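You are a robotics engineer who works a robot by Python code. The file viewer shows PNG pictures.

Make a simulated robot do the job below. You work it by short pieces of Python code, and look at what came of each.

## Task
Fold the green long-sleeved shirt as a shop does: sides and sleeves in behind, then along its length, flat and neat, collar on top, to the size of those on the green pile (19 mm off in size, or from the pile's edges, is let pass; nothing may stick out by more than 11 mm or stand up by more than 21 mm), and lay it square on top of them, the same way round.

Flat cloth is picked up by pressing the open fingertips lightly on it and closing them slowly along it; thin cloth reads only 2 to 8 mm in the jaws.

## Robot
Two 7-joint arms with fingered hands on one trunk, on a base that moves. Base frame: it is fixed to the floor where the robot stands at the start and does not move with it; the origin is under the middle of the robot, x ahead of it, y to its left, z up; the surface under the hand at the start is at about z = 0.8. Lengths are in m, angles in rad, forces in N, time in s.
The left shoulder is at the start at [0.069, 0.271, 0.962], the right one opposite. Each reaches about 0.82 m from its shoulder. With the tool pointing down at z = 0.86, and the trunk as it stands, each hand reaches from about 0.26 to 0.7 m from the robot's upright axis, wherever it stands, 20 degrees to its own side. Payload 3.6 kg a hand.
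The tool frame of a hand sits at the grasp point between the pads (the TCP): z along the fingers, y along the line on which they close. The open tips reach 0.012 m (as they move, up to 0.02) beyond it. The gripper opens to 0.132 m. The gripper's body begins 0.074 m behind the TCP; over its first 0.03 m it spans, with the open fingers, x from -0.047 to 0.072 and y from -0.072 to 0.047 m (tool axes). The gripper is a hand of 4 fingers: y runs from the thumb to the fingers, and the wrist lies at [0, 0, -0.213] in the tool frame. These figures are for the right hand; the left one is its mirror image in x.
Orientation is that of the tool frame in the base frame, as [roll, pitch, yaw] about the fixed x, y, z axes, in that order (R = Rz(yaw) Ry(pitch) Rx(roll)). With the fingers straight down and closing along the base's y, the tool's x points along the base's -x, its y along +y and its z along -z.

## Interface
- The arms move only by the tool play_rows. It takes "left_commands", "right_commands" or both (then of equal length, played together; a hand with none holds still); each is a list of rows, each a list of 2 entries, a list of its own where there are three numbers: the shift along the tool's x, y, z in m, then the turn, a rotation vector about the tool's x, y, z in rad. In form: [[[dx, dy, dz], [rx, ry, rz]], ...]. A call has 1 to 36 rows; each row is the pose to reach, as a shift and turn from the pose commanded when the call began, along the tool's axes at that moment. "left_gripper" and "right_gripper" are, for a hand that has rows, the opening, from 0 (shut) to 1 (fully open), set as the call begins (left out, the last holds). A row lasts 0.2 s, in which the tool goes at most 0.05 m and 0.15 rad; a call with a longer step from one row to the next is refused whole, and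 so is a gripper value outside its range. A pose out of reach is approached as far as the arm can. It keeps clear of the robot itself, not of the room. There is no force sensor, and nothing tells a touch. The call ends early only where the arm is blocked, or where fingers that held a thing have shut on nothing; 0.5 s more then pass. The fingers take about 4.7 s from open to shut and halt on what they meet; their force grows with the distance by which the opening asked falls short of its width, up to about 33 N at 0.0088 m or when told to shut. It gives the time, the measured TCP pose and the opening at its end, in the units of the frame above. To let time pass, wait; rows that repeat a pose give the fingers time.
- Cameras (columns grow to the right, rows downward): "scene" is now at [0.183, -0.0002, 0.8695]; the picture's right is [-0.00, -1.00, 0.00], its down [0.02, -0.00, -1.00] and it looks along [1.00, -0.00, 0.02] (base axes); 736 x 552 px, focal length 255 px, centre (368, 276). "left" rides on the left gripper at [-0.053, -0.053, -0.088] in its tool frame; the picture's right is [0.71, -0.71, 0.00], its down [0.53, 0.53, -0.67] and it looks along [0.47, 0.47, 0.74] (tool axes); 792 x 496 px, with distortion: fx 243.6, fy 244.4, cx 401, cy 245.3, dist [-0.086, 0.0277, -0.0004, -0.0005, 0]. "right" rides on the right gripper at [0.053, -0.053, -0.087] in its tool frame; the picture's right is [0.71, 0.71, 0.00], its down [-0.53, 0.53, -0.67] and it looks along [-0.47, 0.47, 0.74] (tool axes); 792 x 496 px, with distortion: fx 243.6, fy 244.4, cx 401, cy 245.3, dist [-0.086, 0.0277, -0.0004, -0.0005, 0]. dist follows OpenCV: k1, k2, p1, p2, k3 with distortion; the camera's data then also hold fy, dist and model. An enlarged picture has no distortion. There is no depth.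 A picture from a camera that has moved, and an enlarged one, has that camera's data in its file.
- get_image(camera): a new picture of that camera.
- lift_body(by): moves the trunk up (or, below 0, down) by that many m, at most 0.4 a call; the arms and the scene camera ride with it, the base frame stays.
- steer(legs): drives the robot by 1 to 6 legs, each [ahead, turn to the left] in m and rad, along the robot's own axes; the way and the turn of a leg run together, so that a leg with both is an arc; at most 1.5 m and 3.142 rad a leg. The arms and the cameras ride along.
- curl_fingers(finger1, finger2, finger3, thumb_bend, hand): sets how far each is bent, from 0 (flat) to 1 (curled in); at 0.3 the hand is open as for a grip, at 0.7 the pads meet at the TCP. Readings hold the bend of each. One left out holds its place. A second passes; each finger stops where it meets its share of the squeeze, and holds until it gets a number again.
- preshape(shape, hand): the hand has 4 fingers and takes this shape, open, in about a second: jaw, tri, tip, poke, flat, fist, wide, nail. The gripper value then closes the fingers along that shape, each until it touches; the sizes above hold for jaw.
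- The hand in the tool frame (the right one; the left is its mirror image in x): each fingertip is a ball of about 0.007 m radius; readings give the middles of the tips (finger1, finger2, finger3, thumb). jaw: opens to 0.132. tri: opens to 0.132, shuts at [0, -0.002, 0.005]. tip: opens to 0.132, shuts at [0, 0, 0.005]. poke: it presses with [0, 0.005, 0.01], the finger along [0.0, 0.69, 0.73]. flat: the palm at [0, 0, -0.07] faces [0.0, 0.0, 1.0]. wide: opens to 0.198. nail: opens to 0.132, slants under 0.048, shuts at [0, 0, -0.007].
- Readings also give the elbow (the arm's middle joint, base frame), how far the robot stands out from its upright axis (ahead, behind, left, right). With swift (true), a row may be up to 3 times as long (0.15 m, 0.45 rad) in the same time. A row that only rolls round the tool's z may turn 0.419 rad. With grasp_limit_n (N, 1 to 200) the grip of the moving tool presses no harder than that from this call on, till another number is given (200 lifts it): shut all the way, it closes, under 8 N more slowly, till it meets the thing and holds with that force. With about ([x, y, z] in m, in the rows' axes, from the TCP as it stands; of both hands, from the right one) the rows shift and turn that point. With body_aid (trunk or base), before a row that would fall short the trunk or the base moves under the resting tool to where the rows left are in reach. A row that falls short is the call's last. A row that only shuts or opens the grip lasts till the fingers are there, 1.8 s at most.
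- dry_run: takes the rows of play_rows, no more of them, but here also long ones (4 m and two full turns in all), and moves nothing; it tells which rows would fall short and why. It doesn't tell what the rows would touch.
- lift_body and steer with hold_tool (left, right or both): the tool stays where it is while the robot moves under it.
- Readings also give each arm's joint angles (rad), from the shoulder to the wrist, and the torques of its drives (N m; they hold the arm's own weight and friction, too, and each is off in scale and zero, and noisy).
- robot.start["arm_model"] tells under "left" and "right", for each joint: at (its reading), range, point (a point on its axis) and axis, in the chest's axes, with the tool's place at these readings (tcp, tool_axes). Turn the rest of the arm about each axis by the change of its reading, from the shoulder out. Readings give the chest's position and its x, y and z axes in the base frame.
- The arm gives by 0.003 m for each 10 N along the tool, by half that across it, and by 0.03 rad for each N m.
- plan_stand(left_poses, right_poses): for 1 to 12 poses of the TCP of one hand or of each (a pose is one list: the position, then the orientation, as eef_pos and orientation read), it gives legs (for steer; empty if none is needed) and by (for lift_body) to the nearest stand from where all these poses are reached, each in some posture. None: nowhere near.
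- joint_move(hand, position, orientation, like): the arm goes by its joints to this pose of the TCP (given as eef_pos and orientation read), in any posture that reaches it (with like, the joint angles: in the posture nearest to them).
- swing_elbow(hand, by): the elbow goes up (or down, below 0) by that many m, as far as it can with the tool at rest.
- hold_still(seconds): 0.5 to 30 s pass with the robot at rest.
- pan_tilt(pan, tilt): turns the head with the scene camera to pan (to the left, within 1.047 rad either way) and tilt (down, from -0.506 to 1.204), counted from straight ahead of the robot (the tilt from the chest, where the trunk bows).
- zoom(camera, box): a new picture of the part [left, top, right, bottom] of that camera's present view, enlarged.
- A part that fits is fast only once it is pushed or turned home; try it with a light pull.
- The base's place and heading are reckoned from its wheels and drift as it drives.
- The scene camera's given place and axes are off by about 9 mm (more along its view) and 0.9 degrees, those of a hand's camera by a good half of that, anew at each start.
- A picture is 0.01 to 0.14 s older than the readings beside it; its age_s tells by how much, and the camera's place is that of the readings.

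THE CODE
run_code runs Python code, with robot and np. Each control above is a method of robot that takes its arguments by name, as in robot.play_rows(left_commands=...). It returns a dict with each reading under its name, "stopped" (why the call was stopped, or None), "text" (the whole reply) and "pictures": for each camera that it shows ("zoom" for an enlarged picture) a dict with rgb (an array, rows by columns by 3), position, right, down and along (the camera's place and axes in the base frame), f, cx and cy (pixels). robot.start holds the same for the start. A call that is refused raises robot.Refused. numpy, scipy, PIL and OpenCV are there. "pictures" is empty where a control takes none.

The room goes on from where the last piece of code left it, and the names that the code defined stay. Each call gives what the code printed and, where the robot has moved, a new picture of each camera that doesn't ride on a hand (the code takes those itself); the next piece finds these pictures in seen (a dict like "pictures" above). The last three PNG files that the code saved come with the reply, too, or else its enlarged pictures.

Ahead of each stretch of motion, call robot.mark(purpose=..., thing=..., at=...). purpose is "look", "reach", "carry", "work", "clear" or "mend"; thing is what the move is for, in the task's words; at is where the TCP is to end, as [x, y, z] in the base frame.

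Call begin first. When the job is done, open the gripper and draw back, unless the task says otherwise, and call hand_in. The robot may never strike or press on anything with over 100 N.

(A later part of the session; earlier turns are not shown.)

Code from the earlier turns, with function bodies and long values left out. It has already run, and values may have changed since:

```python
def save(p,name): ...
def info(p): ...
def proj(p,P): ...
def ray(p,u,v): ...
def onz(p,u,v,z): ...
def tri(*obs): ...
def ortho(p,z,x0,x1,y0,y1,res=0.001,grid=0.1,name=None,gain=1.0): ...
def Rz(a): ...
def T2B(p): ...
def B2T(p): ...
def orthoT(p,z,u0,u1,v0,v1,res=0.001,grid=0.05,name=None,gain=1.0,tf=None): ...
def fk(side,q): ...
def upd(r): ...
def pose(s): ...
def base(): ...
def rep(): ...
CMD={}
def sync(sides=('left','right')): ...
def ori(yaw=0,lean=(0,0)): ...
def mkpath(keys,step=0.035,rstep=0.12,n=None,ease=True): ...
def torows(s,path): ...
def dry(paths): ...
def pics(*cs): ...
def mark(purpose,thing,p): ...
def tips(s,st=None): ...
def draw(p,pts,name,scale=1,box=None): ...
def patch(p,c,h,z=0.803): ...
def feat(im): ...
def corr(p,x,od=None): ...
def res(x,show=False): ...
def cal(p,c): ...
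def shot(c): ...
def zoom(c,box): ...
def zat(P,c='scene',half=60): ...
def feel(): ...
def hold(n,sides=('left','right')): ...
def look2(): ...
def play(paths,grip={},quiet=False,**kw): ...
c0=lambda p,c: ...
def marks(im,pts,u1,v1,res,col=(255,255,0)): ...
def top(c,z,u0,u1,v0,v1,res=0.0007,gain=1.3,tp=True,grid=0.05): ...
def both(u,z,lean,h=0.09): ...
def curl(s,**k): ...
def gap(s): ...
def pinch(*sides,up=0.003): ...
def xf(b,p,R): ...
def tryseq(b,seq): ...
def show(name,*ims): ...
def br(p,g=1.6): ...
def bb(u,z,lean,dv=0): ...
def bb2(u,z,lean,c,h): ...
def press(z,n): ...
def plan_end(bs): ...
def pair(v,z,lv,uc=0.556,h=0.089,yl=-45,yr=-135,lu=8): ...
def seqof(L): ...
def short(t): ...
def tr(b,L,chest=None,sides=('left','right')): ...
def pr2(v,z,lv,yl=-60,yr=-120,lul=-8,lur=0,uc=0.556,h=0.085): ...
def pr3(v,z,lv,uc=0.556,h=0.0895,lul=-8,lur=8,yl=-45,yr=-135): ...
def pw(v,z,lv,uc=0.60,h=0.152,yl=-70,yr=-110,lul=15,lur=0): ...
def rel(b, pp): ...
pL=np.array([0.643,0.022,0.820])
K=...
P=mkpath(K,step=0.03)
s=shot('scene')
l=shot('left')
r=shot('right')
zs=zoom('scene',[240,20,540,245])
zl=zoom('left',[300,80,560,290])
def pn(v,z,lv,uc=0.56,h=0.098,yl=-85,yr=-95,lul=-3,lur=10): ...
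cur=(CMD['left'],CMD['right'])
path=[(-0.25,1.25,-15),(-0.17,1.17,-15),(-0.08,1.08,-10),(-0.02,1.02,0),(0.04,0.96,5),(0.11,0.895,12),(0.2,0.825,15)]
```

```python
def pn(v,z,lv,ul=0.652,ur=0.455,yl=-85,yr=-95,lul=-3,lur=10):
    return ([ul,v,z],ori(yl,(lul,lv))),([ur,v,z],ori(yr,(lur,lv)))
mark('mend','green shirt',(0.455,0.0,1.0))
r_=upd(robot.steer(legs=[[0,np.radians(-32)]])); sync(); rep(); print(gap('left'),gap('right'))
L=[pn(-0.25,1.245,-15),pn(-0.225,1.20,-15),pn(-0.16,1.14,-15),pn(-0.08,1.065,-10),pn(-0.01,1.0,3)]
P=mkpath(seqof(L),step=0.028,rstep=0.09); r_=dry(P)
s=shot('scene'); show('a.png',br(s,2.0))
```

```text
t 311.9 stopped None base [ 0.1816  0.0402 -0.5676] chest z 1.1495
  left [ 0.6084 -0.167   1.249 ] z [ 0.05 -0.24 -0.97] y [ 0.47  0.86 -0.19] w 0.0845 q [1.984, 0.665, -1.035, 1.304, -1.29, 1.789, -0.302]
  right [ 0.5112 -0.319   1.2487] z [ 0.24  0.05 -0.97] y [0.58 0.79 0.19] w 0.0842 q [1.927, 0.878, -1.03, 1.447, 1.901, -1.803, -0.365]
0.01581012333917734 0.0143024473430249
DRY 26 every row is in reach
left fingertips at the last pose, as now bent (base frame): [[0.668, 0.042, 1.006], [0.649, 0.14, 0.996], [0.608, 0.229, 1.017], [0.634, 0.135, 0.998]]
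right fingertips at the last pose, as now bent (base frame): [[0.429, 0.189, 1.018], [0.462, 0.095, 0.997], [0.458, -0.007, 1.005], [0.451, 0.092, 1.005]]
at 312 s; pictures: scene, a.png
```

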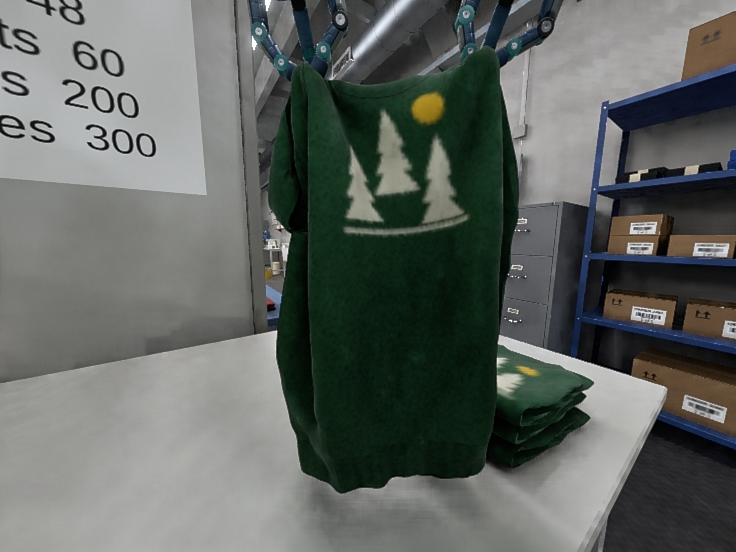

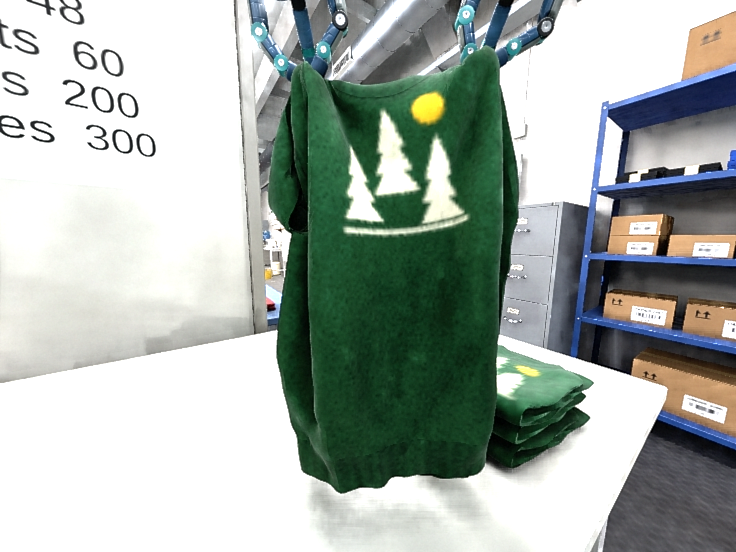

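```python
P=mkpath(seqof([pn(-0.255,1.25,-15)]),step=0.025,rstep=0.08)
play(P,quiet=True)
upd(robot.pan_tilt(pan=0,tilt=0.7))
P=mkpath(seqof([pn(-0.225,1.20,-15),pn(-0.16,1.14,-15),pn(-0.08,1.065,-10),pn(-0.01,1.0,3)]),step=0.025,rstep=0.09)
play(P)
print(gap('left'),gap('right'))
s=shot('scene'); l=shot('left'); r=shot('right')
show('a.png',br(s,2.0)); show('b.png',br(l,1.6),br(r,1.6))
```

```text
t 322.9 stopped None base [ 0.1816  0.0402 -0.5676] chest z 1.1493
  left [ 0.6497 -0.0089  0.9992] z [-0.06  0.06 -1.  ] y [ 0.99  0.1  -0.05] w 0.0845 q [1.419, 1.002, -1.121, 1.892, -1.415, 1.696, -1.286]
  right [ 0.4548 -0.0098  0.9996] z [ 0.18  0.05 -0.98] y [ 0.98 -0.09  0.17] w 0.0842 q [2.058, 0.248, -1.45, 1.913, 1.723, -1.164, 1.6]
0.015719414747375298 0.015150907563575195
at 323 s; pictures: scene, a.png, b.png
```

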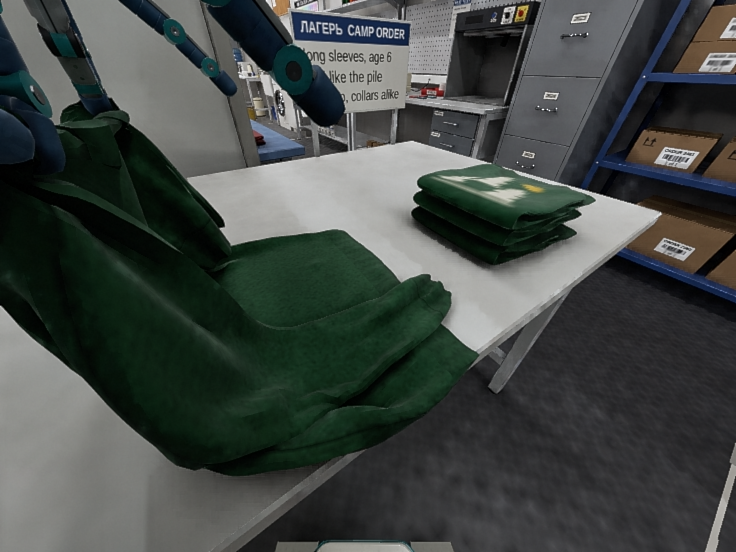

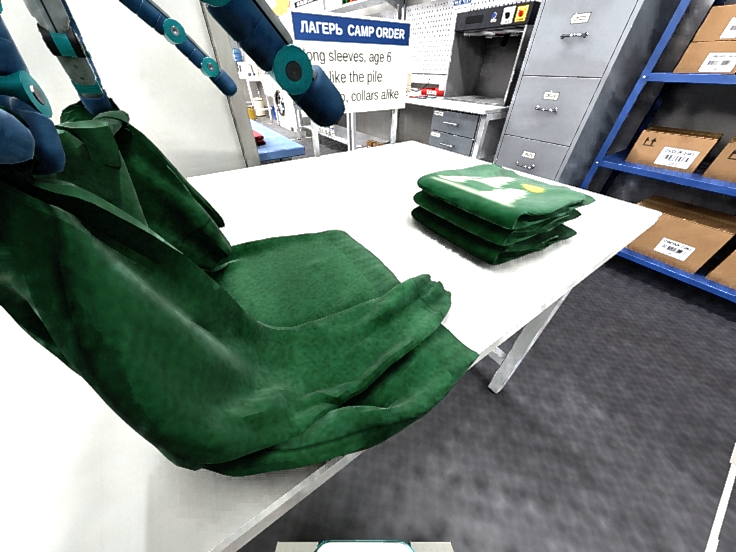

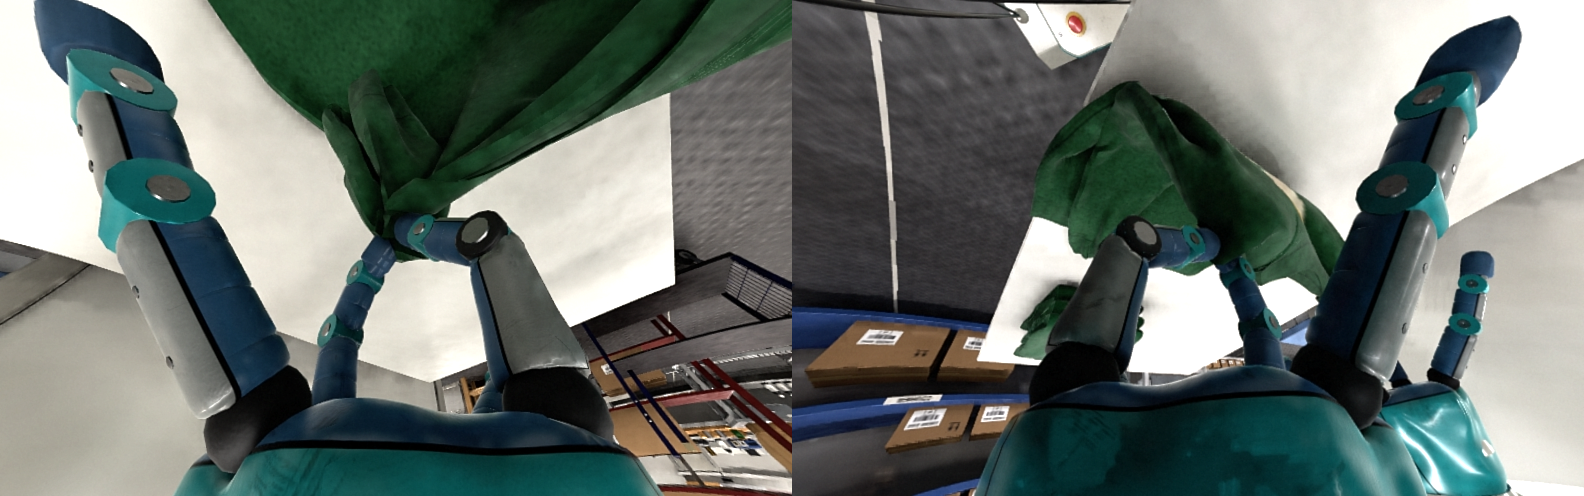

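```python
def stand_after(dh):
    c=base(); pv=np.array([c[0]+0.04*np.cos(c[2]),c[1]+0.04*np.sin(c[2])]); h=c[2]+np.radians(dh)
    return [pv[0]-0.04*np.cos(h)+0.006,pv[1]-0.04*np.sin(h),np.degrees(h)]
for hold_p in (pn(-0.01,1.0,3),pn(0.02,0.97,6,lur=5)):
  for dh in (0,15,25,33,38,42):
    b=stand_after(dh); print(dh,np.round(b,3),tr(b,[hold_p]), '|',tr(b,[hold_p,pn(0.11,0.895,12),pn(0.195,0.825,15)]) if dh>30 else '')
```

```text
0 [  0.188   0.04  -32.523] OK | 
15 [  0.183   0.031 -17.523] OK | 
25 [ 0.182  0.024 -7.523] OK | 
33 [0.181 0.018 0.477] OK | OK
38 [0.182 0.015 5.477] OK | OK
42 [0.182 0.012 9.477] l[1] e robot's body 0.004/0.017 | l[1] e robot's body 0.004/0.017
0 [  0.188   0.04  -32.523] OK | 
15 [  0.183   0.031 -17.523] OK | 
25 [ 0.182  0.024 -7.523] OK | 
33 [0.181 0.018 0.477] OK | OK
38 [0.182 0.015 5.477] OK | OK
42 [0.182 0.012 9.477] OK | OK
at 324 s; pictures: scene
```

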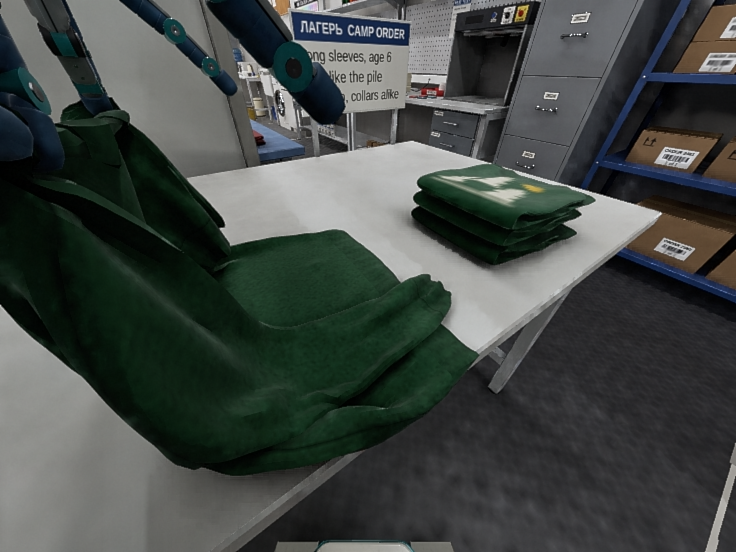

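```python
mark('mend','green shirt',(0.465,0.195,0.825))
r_=upd(robot.steer(legs=[[0,np.radians(35)]],hold_tool='both')); print(r_['stopped']); sync(); rep(); print(gap('left'),gap('right'))
L=[pn(0.05,0.95,6,ul=0.658,ur=0.46,lur=8),pn(0.12,0.89,12,ul=0.664,ur=0.465),pn(0.2,0.828,15,ul=0.665,ur=0.466)]
P=mkpath(seqof(L),step=0.025,rstep=0.09); r_=dry(P)
if 'every row' in r_['text']:
    play(P)
    upd(robot.pan_tilt(pan=0,tilt=0.95))
s=shot('scene'); l=shot('left'); r=shot('right')
show('a.png',br(s,2.0),top(s,0.805,0.36,0.8,-0.33,0.3,0.001,gain=2.0)); show('b.png',br(l,1.6),br(r,1.6))
```

```text
None
t 330.4 stopped None base [0.1879 0.0012 0.0724] chest z 1.1486
  left [0.6493 0.0015 0.9997] z [-0.06  0.05 -1.  ] y [ 0.99  0.11 -0.05] w 0.0845 q [1.682, 0.23, -1.206, 1.141, -1.508, 1.717, -1.852]
  right [ 0.4548 -0.003   1.    ] z [ 0.18  0.05 -0.98] y [ 0.98 -0.07  0.17] w 0.0842 q [2.072, 0.574, -1.548, 2.285, 1.689, -1.168, 2.243]
0.015719414747375298 0.015150907563575195
DRY 13 every row is in reach
left fingertips at the last pose, as now bent (base frame): [[0.634, 0.251, 0.814], [0.615, 0.348, 0.825], [0.576, 0.431, 0.865], [0.601, 0.343, 0.826]]
right fingertips at the last pose, as now bent (base frame): [[0.393, 0.39, 0.866], [0.426, 0.303, 0.825], [0.423, 0.202, 0.812], [0.414, 0.299, 0.833]]
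t 334.1 stopped None base [0.1879 0.0012 0.0724] chest z 1.1484
  left [0.6655 0.2    0.8283] z [-0.05  0.26 -0.97] y [ 1.    0.09 -0.03] w 0.0848 q [1.374, 0.545, -1.47, 1.372, -1.747, 1.555, -2.009]
  right [0.4663 0.2003 0.8279] z [ 0.17  0.26 -0.95] y [ 0.98 -0.11  0.15] w 0.0842 q [1.51, -0.07, -1.546, 1.548, 1.096, -1.189, 2.178]
at 335 s; pictures: scene, a.png, b.png
```

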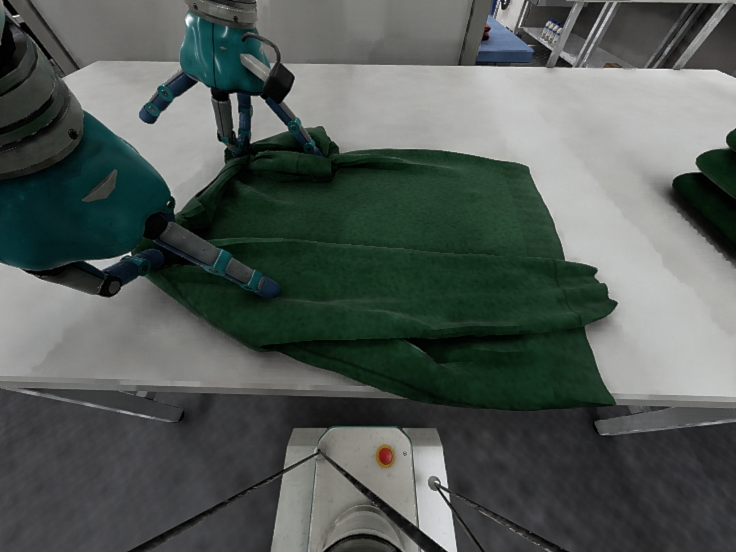

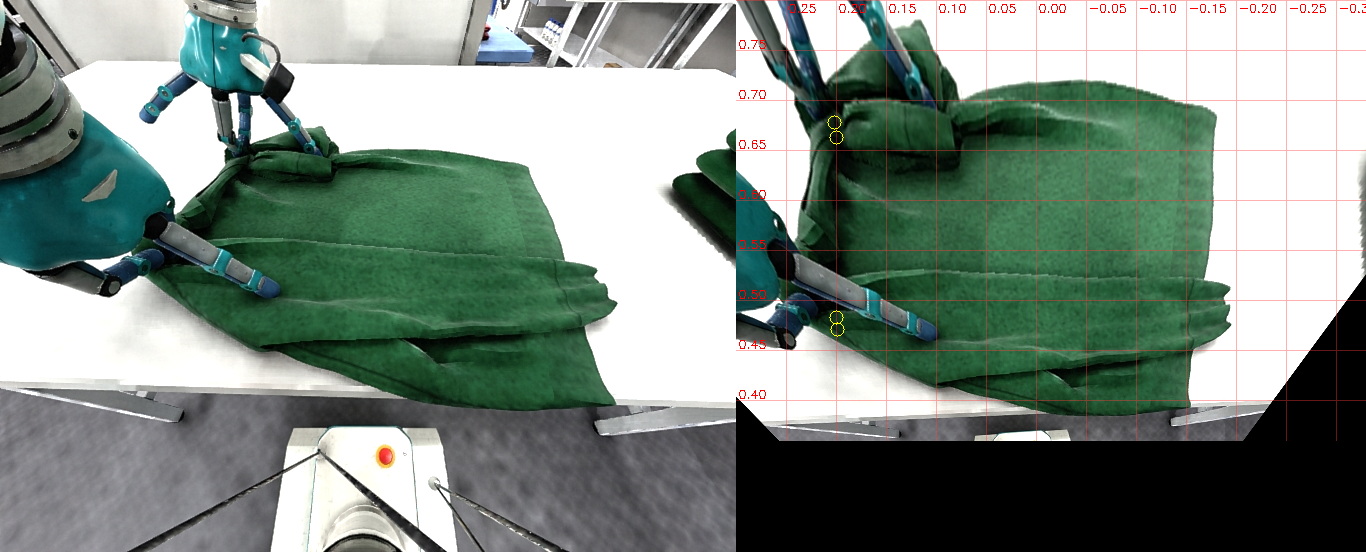

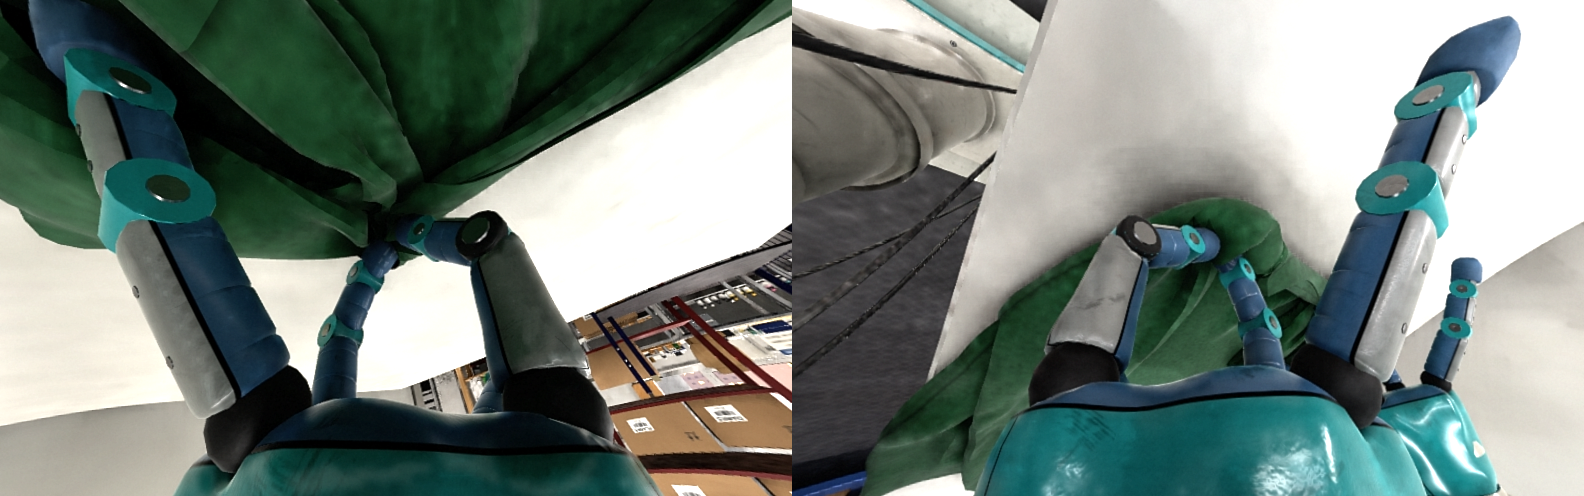

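```python
mark('mend','green shirt',(0.60,0.0,0.98))
curl('left',finger2=0.58,thumb_bend=0.58); curl('right',finger2=0.58,thumb_bend=0.58)
K={'left':[((0.668,0.207,0.88),ori(-80,(-3,10))),((0.68,0.25,0.96),ori(-50,(0,0))),((0.69,0.27,0.99),ori(-10,(0,-5)))],
   'right':[((0.466,0.195,0.88),ori(-90,(10,15))),((0.50,0.07,0.97),ori(-60,(8,10))),((0.58,-0.06,0.99),ori(-20,(5,5)))]}
P=mkpath(K,step=0.04,rstep=0.13); r_=dry(P)
if 'every row' in r_['text']: play(P)
s=shot('scene'); l=shot('left'); r=shot('right')
show('a.png',br(s,2.0),top(s,0.805,0.36,0.8,-0.4,0.3,0.001,gain=2.0)); show('b.png',br(l,1.6),br(r,1.6))
zs=zoom('scene',[100,100,400,325]); show('c.png',br(zs,2.2))
```

```text
curl left [[27.1, 5.0], [-28.2, 5.9]] [0.0, 0.58, 0.0, 0.58] 
 curl right [[28.5, 5.4], [-28.4, 5.0]] [0.0, 0.57, 0.0, 0.57] 
DRY 13 every row is in reach
left fingertips at the last pose, as now bent (base frame): [[0.711, 0.423, 1.004], [0.611, 0.445, 0.983], [0.514, 0.414, 1.0], [0.614, 0.39, 0.986]]
right fingertips at the last pose, as now bent (base frame): [[0.48, 0.082, 0.997], [0.582, 0.099, 0.987], [0.676, 0.057, 1.007], [0.576, 0.044, 0.982]]
t 340.2 stopped None base [0.1879 0.0012 0.0724] chest z 1.1495
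  left [0.6904 0.2696 0.9898] z [ 0.   -0.08 -1.  ] y [ 0.18  0.98 -0.08] w 0.0888 q [1.442, 0.949, -1.187, 1.504, -1.457, 1.566, -0.967]
  right [ 0.5801 -0.0603  0.99  ] z [ 0.09  0.09 -0.99] y [0.34 0.93 0.11] w 0.0888 q [1.606, 0.822, -1.306, 2.042, 1.618, -1.424, 0.408]
at 340 s; pictures: scene, a.png, b.png, c.png
```

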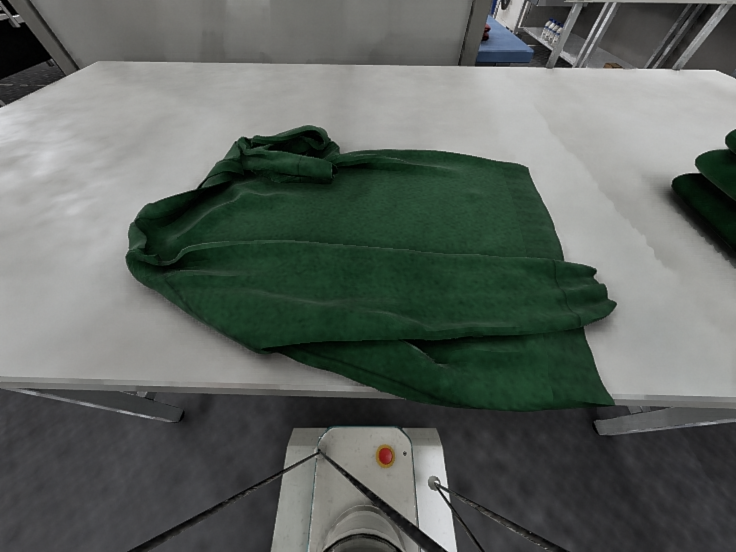

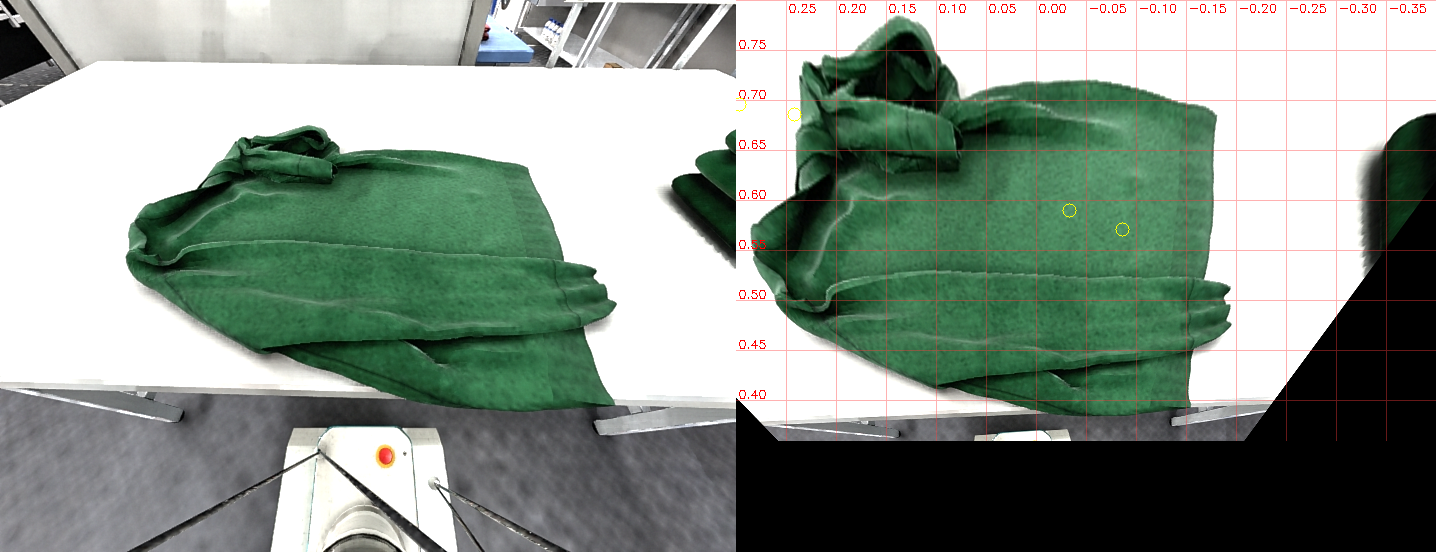

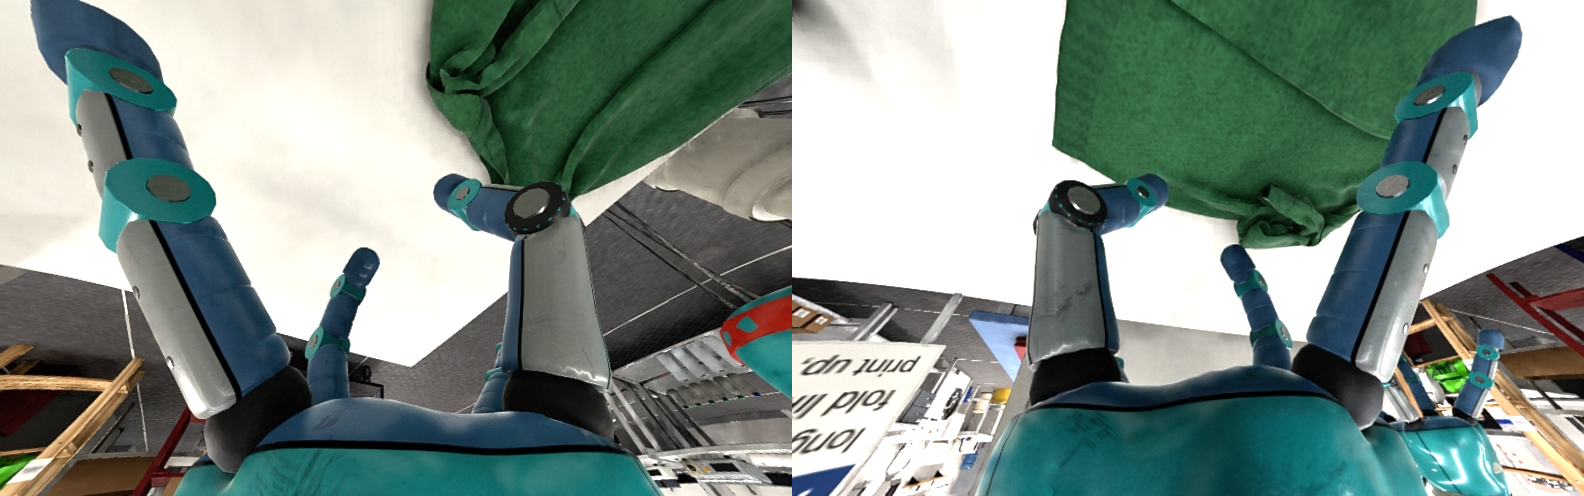

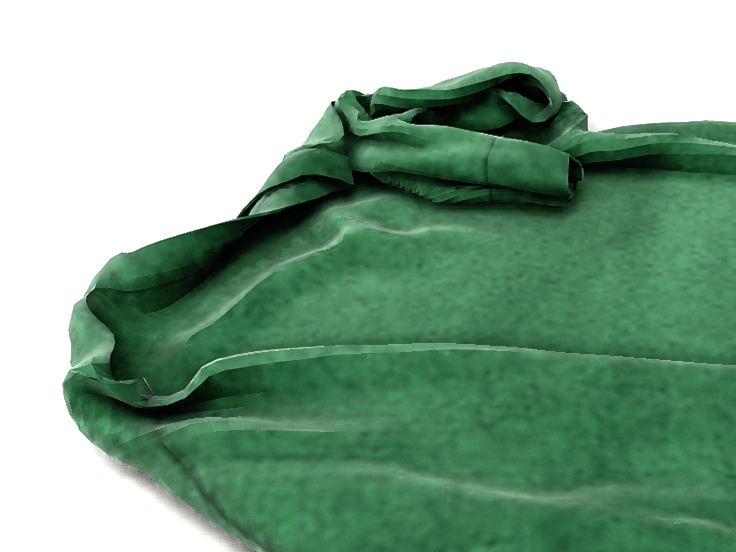

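```python
zl=zoom('left',[400,0,640,200]); zr=zoom('right',[420,160,580,265])
show('a.png',br(zl,2.2),br(zr,2.2))
show('b.png',top(l,0.812,0.42,0.78,0.0,0.32,0.0005,gain=2.2),top(zs,0.812,0.42,0.78,0.0,0.32,0.0005,gain=2.2))
```

```text
at 340 s; pictures: a.png, b.png
```

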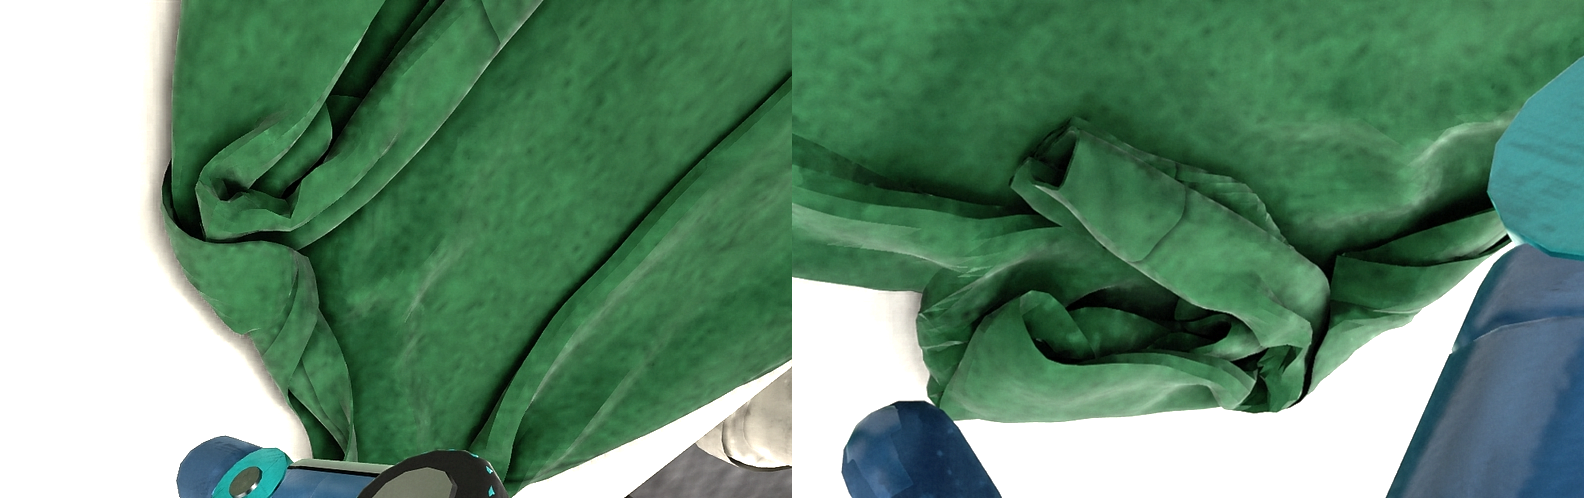

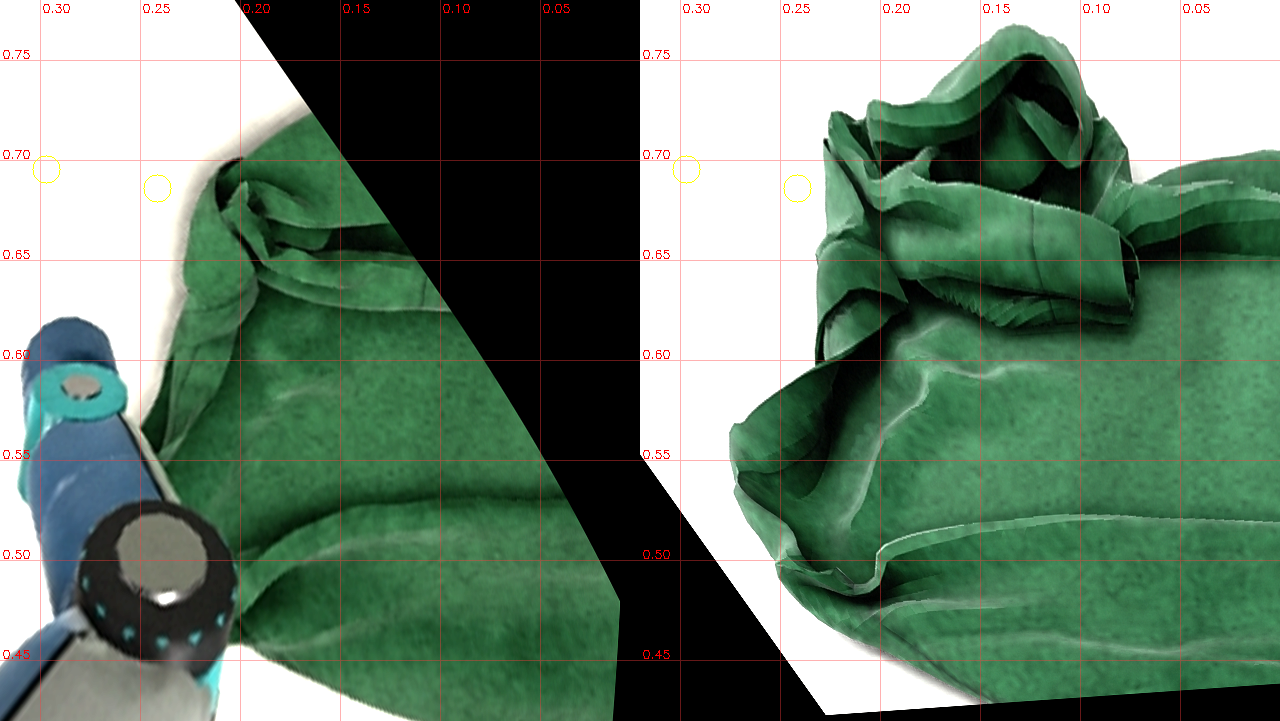

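```python
for nm,a,b in (('cuff top end',(570,152),(273,186)),('cuff inner end',(570,197),(284,137)),('seam top',(494,138),(345,262)),('seam inner',(490,185),(400,187))):
    X,e=tri((zs,*a),(zr,*b)); print(nm,B2T(X).round(4),e)
show('b.png',top(r,0.82,0.58,0.76,0.02,0.24,0.0004,gain=2.2,grid=0.02),top(zs,0.82,0.58,0.76,0.02,0.24,0.0004,gain=2.2,grid=0.02))
```

```text
cuff top end [0.6296 0.0726 0.8337] [0.0001, 0.0001]
cuff inner end [0.6227 0.0751 0.8158] [0.0021, 0.0021]
seam top [0.6454 0.1133 0.83  ] [0.0001, 0.0001]
seam inner [0.6203 0.113  0.822 ] [0.0019, 0.0019]
at 340 s; pictures: b.png
```

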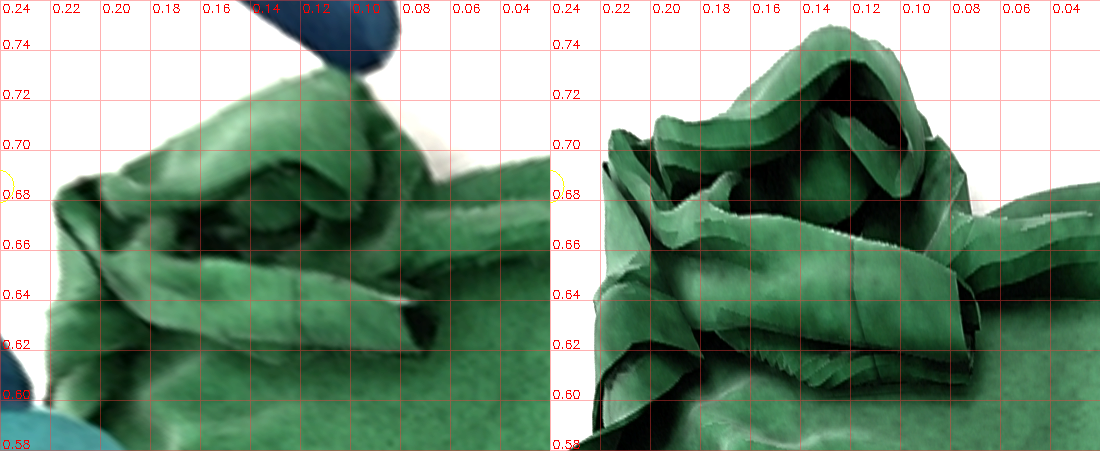

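```python
pC=np.array([0.632,0.096,0.826])
mark('reach','left cuff of the green shirt',pC)
P=mkpath({'right':[((0.625,0.075,0.89),ori(-75,(0,10))),(pC,ori(-85,(0,10)))]},step=0.035,rstep=0.13); r_=dry(P)
assert 'every row' in r_['text']
play(P,quiet=True); feel()
pinch('right')
mark('mend','left sleeve of the green shirt',(0.68,0.03,1.03))
P=mkpath({'right':[((0.64,0.085,0.88),ori(-85,(0,10))),((0.68,0.03,1.03),ori(-85,(0,10)))]},step=0.03)
play(P); print(gap('right'))
s=shot('scene'); l=shot('left'); r=shot('right')
zs=zoom('scene',[180,0,460,210])
show('a.png',br(zs,2.2)); show('b.png',br(l,1.6),br(r,1.6))
```

```text
DRY 11 every row is in reach
right fingertips at the last pose, as now bent (base frame): [[0.565, 0.326, 0.855], [0.621, 0.244, 0.821], [0.625, 0.14, 0.821], [0.568, 0.227, 0.821]]
  left cmd [0.69 0.27 0.99] err [ 0.2 -0.3 -0.1] tips [[28.2, 5.9], [-28.2, 5.9]] w 0.0888 tq [14.34, 4.75, 6.24, -0.18]
  right cmd [0.632 0.096 0.826] err [ 0.5  0.4 -0.2] tips [[28.5, 5.4], [-28.4, 5.0]] w 0.0888 tq [18.17, 3.07, 4.16, -0.04]
 curl right [[11.0, 2.9], [-2.8, 2.2]] [0.0, 0.69, 0.0, 0.69] 
gaps [np.float64(0.0138)]
t 346.2 stopped None base [0.1879 0.0012 0.0724] chest z 1.1482
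  left [0.6903 0.2697 0.99  ] z [ 0.   -0.08 -1.  ] y [ 0.18  0.98 -0.08] w 0.0888 q [1.443, 0.951, -1.185, 1.503, -1.454, 1.567, -0.967]
  right [0.6796 0.0302 1.0309] z [-0.    0.17 -0.98] y [1.   0.09 0.01] w 0.0845 q [1.681, 0.511, -1.236, 1.344, 1.747, -1.492, 1.166]
0.013333416666406252
at 346 s; pictures: scene, a.png, b.png
```

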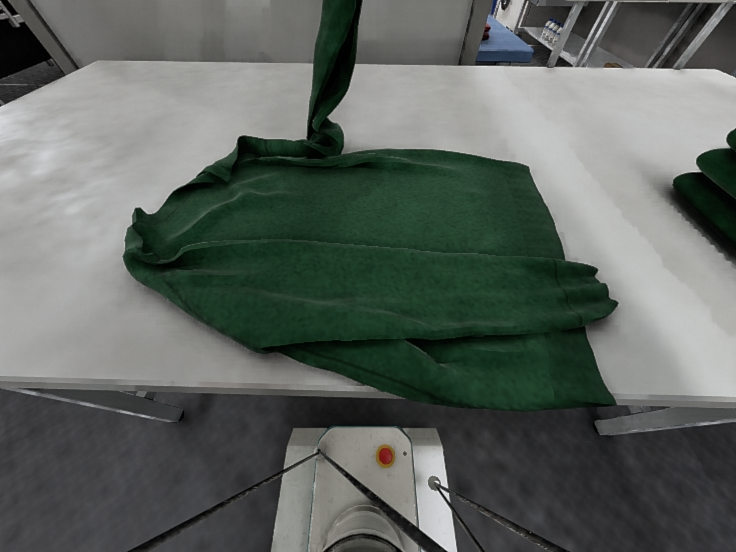

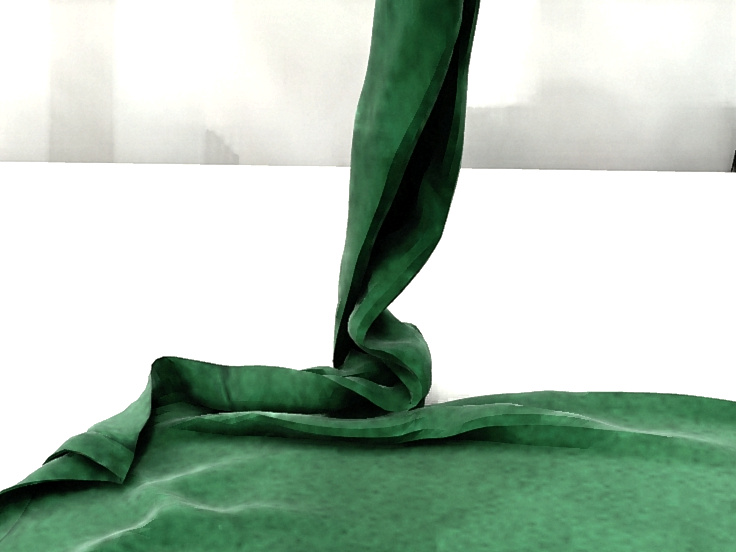

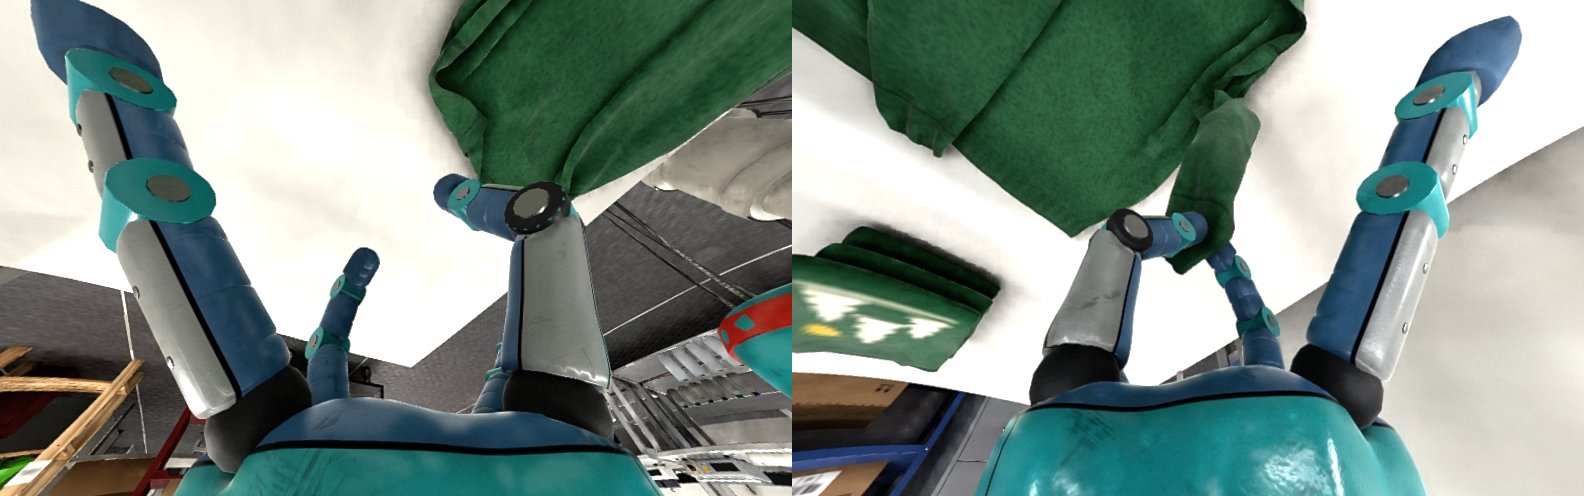

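```python
mark('mend','left sleeve of the green shirt',(0.605,-0.175,0.828))
P=mkpath({'right':[((0.655,-0.04,1.045),ori(-88,(0,12))),((0.625,-0.135,0.95),ori(-90,(0,15))),((0.605,-0.18,0.83),ori(-90,(0,12)))]},step=0.03); r_=dry(P)
assert 'every row' in r_['text']
play(P); print(gap('right'))
s=shot('scene'); l=shot('left'); r=shot('right')
show('a.png',br(s,2.0),top(s,0.81,0.36,0.8,-0.4,0.32,0.001,gain=2.0)); show('b.png',br(l,1.6),br(r,1.6))
```

```text
DRY 13 every row is in reach
right fingertips at the last pose, as now bent (base frame): [[0.609, 0.052, 0.862], [0.639, -0.037, 0.827], [0.652, -0.137, 0.821], [0.627, -0.04, 0.828]]
t 349.2 stopped None base [0.1879 0.0012 0.0724] chest z 1.1492
  left [0.6903 0.2696 0.99  ] z [ 0.   -0.08 -1.  ] y [ 0.18  0.98 -0.08] w 0.0888 q [1.442, 0.951, -1.185, 1.503, -1.456, 1.566, -0.967]
  right [ 0.6048 -0.1795  0.8294] z [-0.    0.21 -0.98] y [ 1.  0. -0.] w 0.0845 q [1.143, 1.084, -1.375, 1.984, 1.424, -1.105, 1.199]
0.013333416666406252
at 349 s; pictures: scene, a.png, b.png
```

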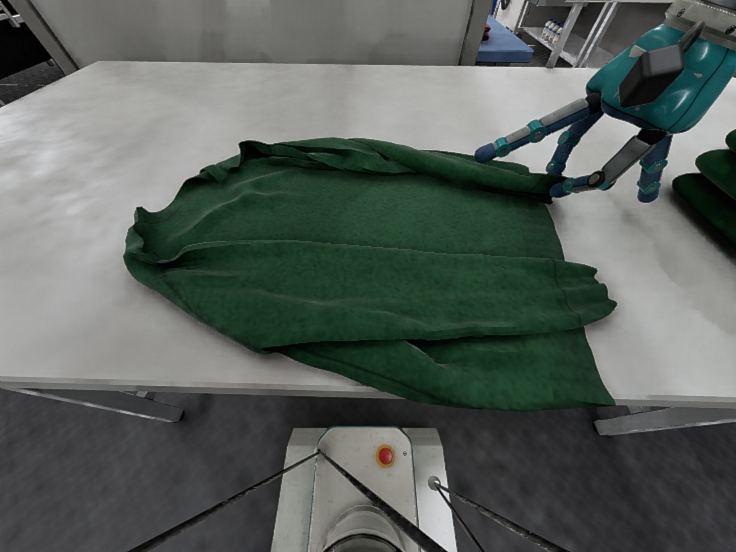

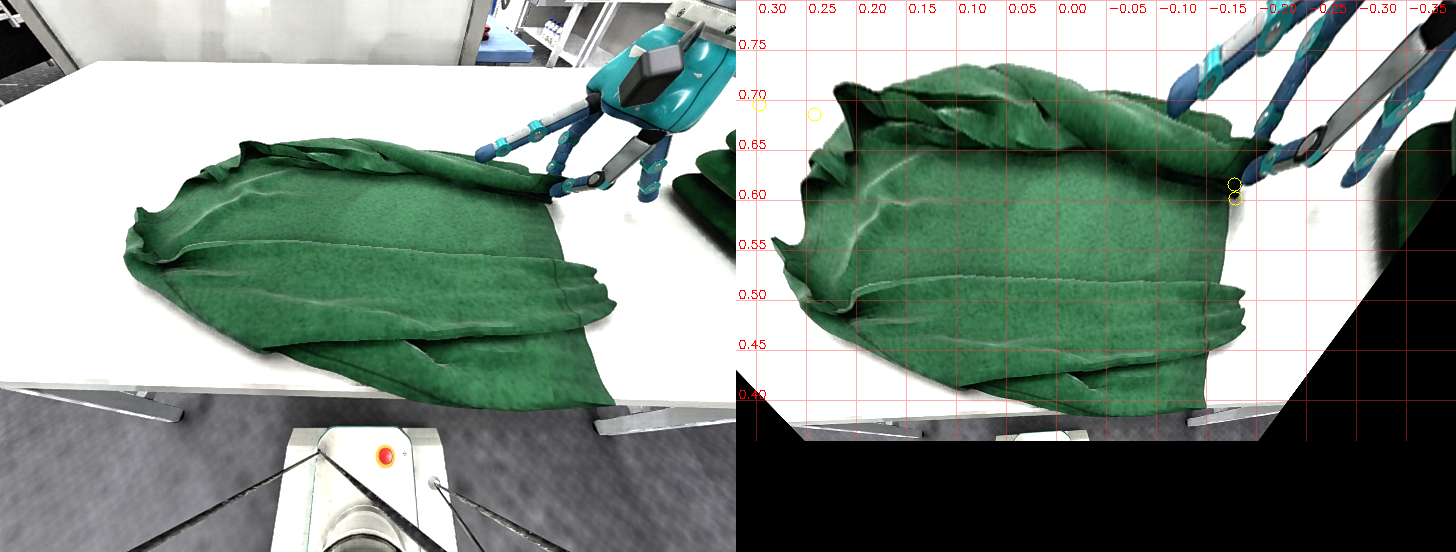

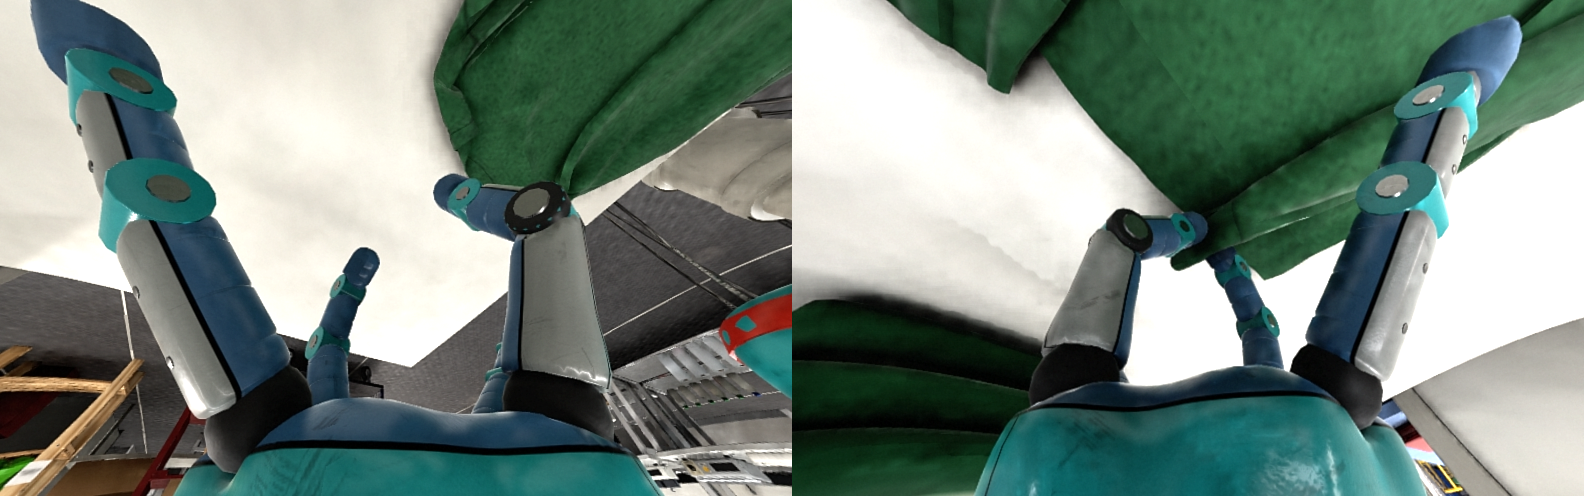

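```python
mark('reach','shoulders of the green shirt',(0.50,0.10,0.96))
curl('right',finger2=0.56,thumb_bend=0.56)
K={'right':[((0.60,-0.175,0.89),ori(-85,(0,12))),((0.55,-0.05,0.97),ori(-60,(5,12))),((0.51,0.08,0.97),ori(-30,(8,15)))],
   'left':[((0.69,0.27,0.98),ori(-10,(0,-5))),((0.685,0.275,0.96),ori(-10,(0,-3))),((0.68,0.28,0.93),ori(-10,(0,0)))]}
P=mkpath(K,step=0.04,rstep=0.13); r_=dry(P)
assert 'every row' in r_['text']
play(P)
s=shot('scene'); l=shot('left'); r=shot('right')
zs=zoom('scene',[100,100,600,300])
show('a.png',br(zs,2.2),top(s,0.81,0.36,0.8,-0.3,0.32,0.001,gain=2.0)); show('b.png',br(l,1.8),br(r,1.8))
show('c.png',top(l,0.81,0.42,0.78,0.05,0.35,0.0005,gain=2.0),top(r,0.81,0.42,0.78,0.05,0.35,0.0005,gain=2.0))
```

```text
curl right [[29.0, 5.2], [-30.2, 4.9]] [0.0, 0.56, 0.0, 0.56] 
DRY 12 every row is in reach
left fingertips at the last pose, as now bent (base frame): [[0.699, 0.43, 0.942], [0.599, 0.453, 0.924], [0.502, 0.42, 0.942], [0.602, 0.398, 0.924]]
right fingertips at the last pose, as now bent (base frame): [[0.383, 0.217, 0.982], [0.488, 0.22, 0.974], [0.573, 0.159, 0.981], [0.471, 0.166, 0.956]]
t 353.0 stopped None base [0.1879 0.0012 0.0724] chest z 1.1493
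  left [0.6801 0.2798 0.9302] z [-0.  0. -1.] y [0.18 0.98 0.  ] w 0.0888 q [1.37, 0.934, -1.257, 1.557, -1.571, 1.51, -0.923]
  right [0.5098 0.0799 0.97  ] z [ 0.14  0.26 -0.96] y [0.48 0.83 0.29] w 0.0894 q [1.646, 0.436, -1.321, 2.009, 1.393, -1.314, 0.958]
at 353 s; pictures: scene, a.png, b.png, c.png
```

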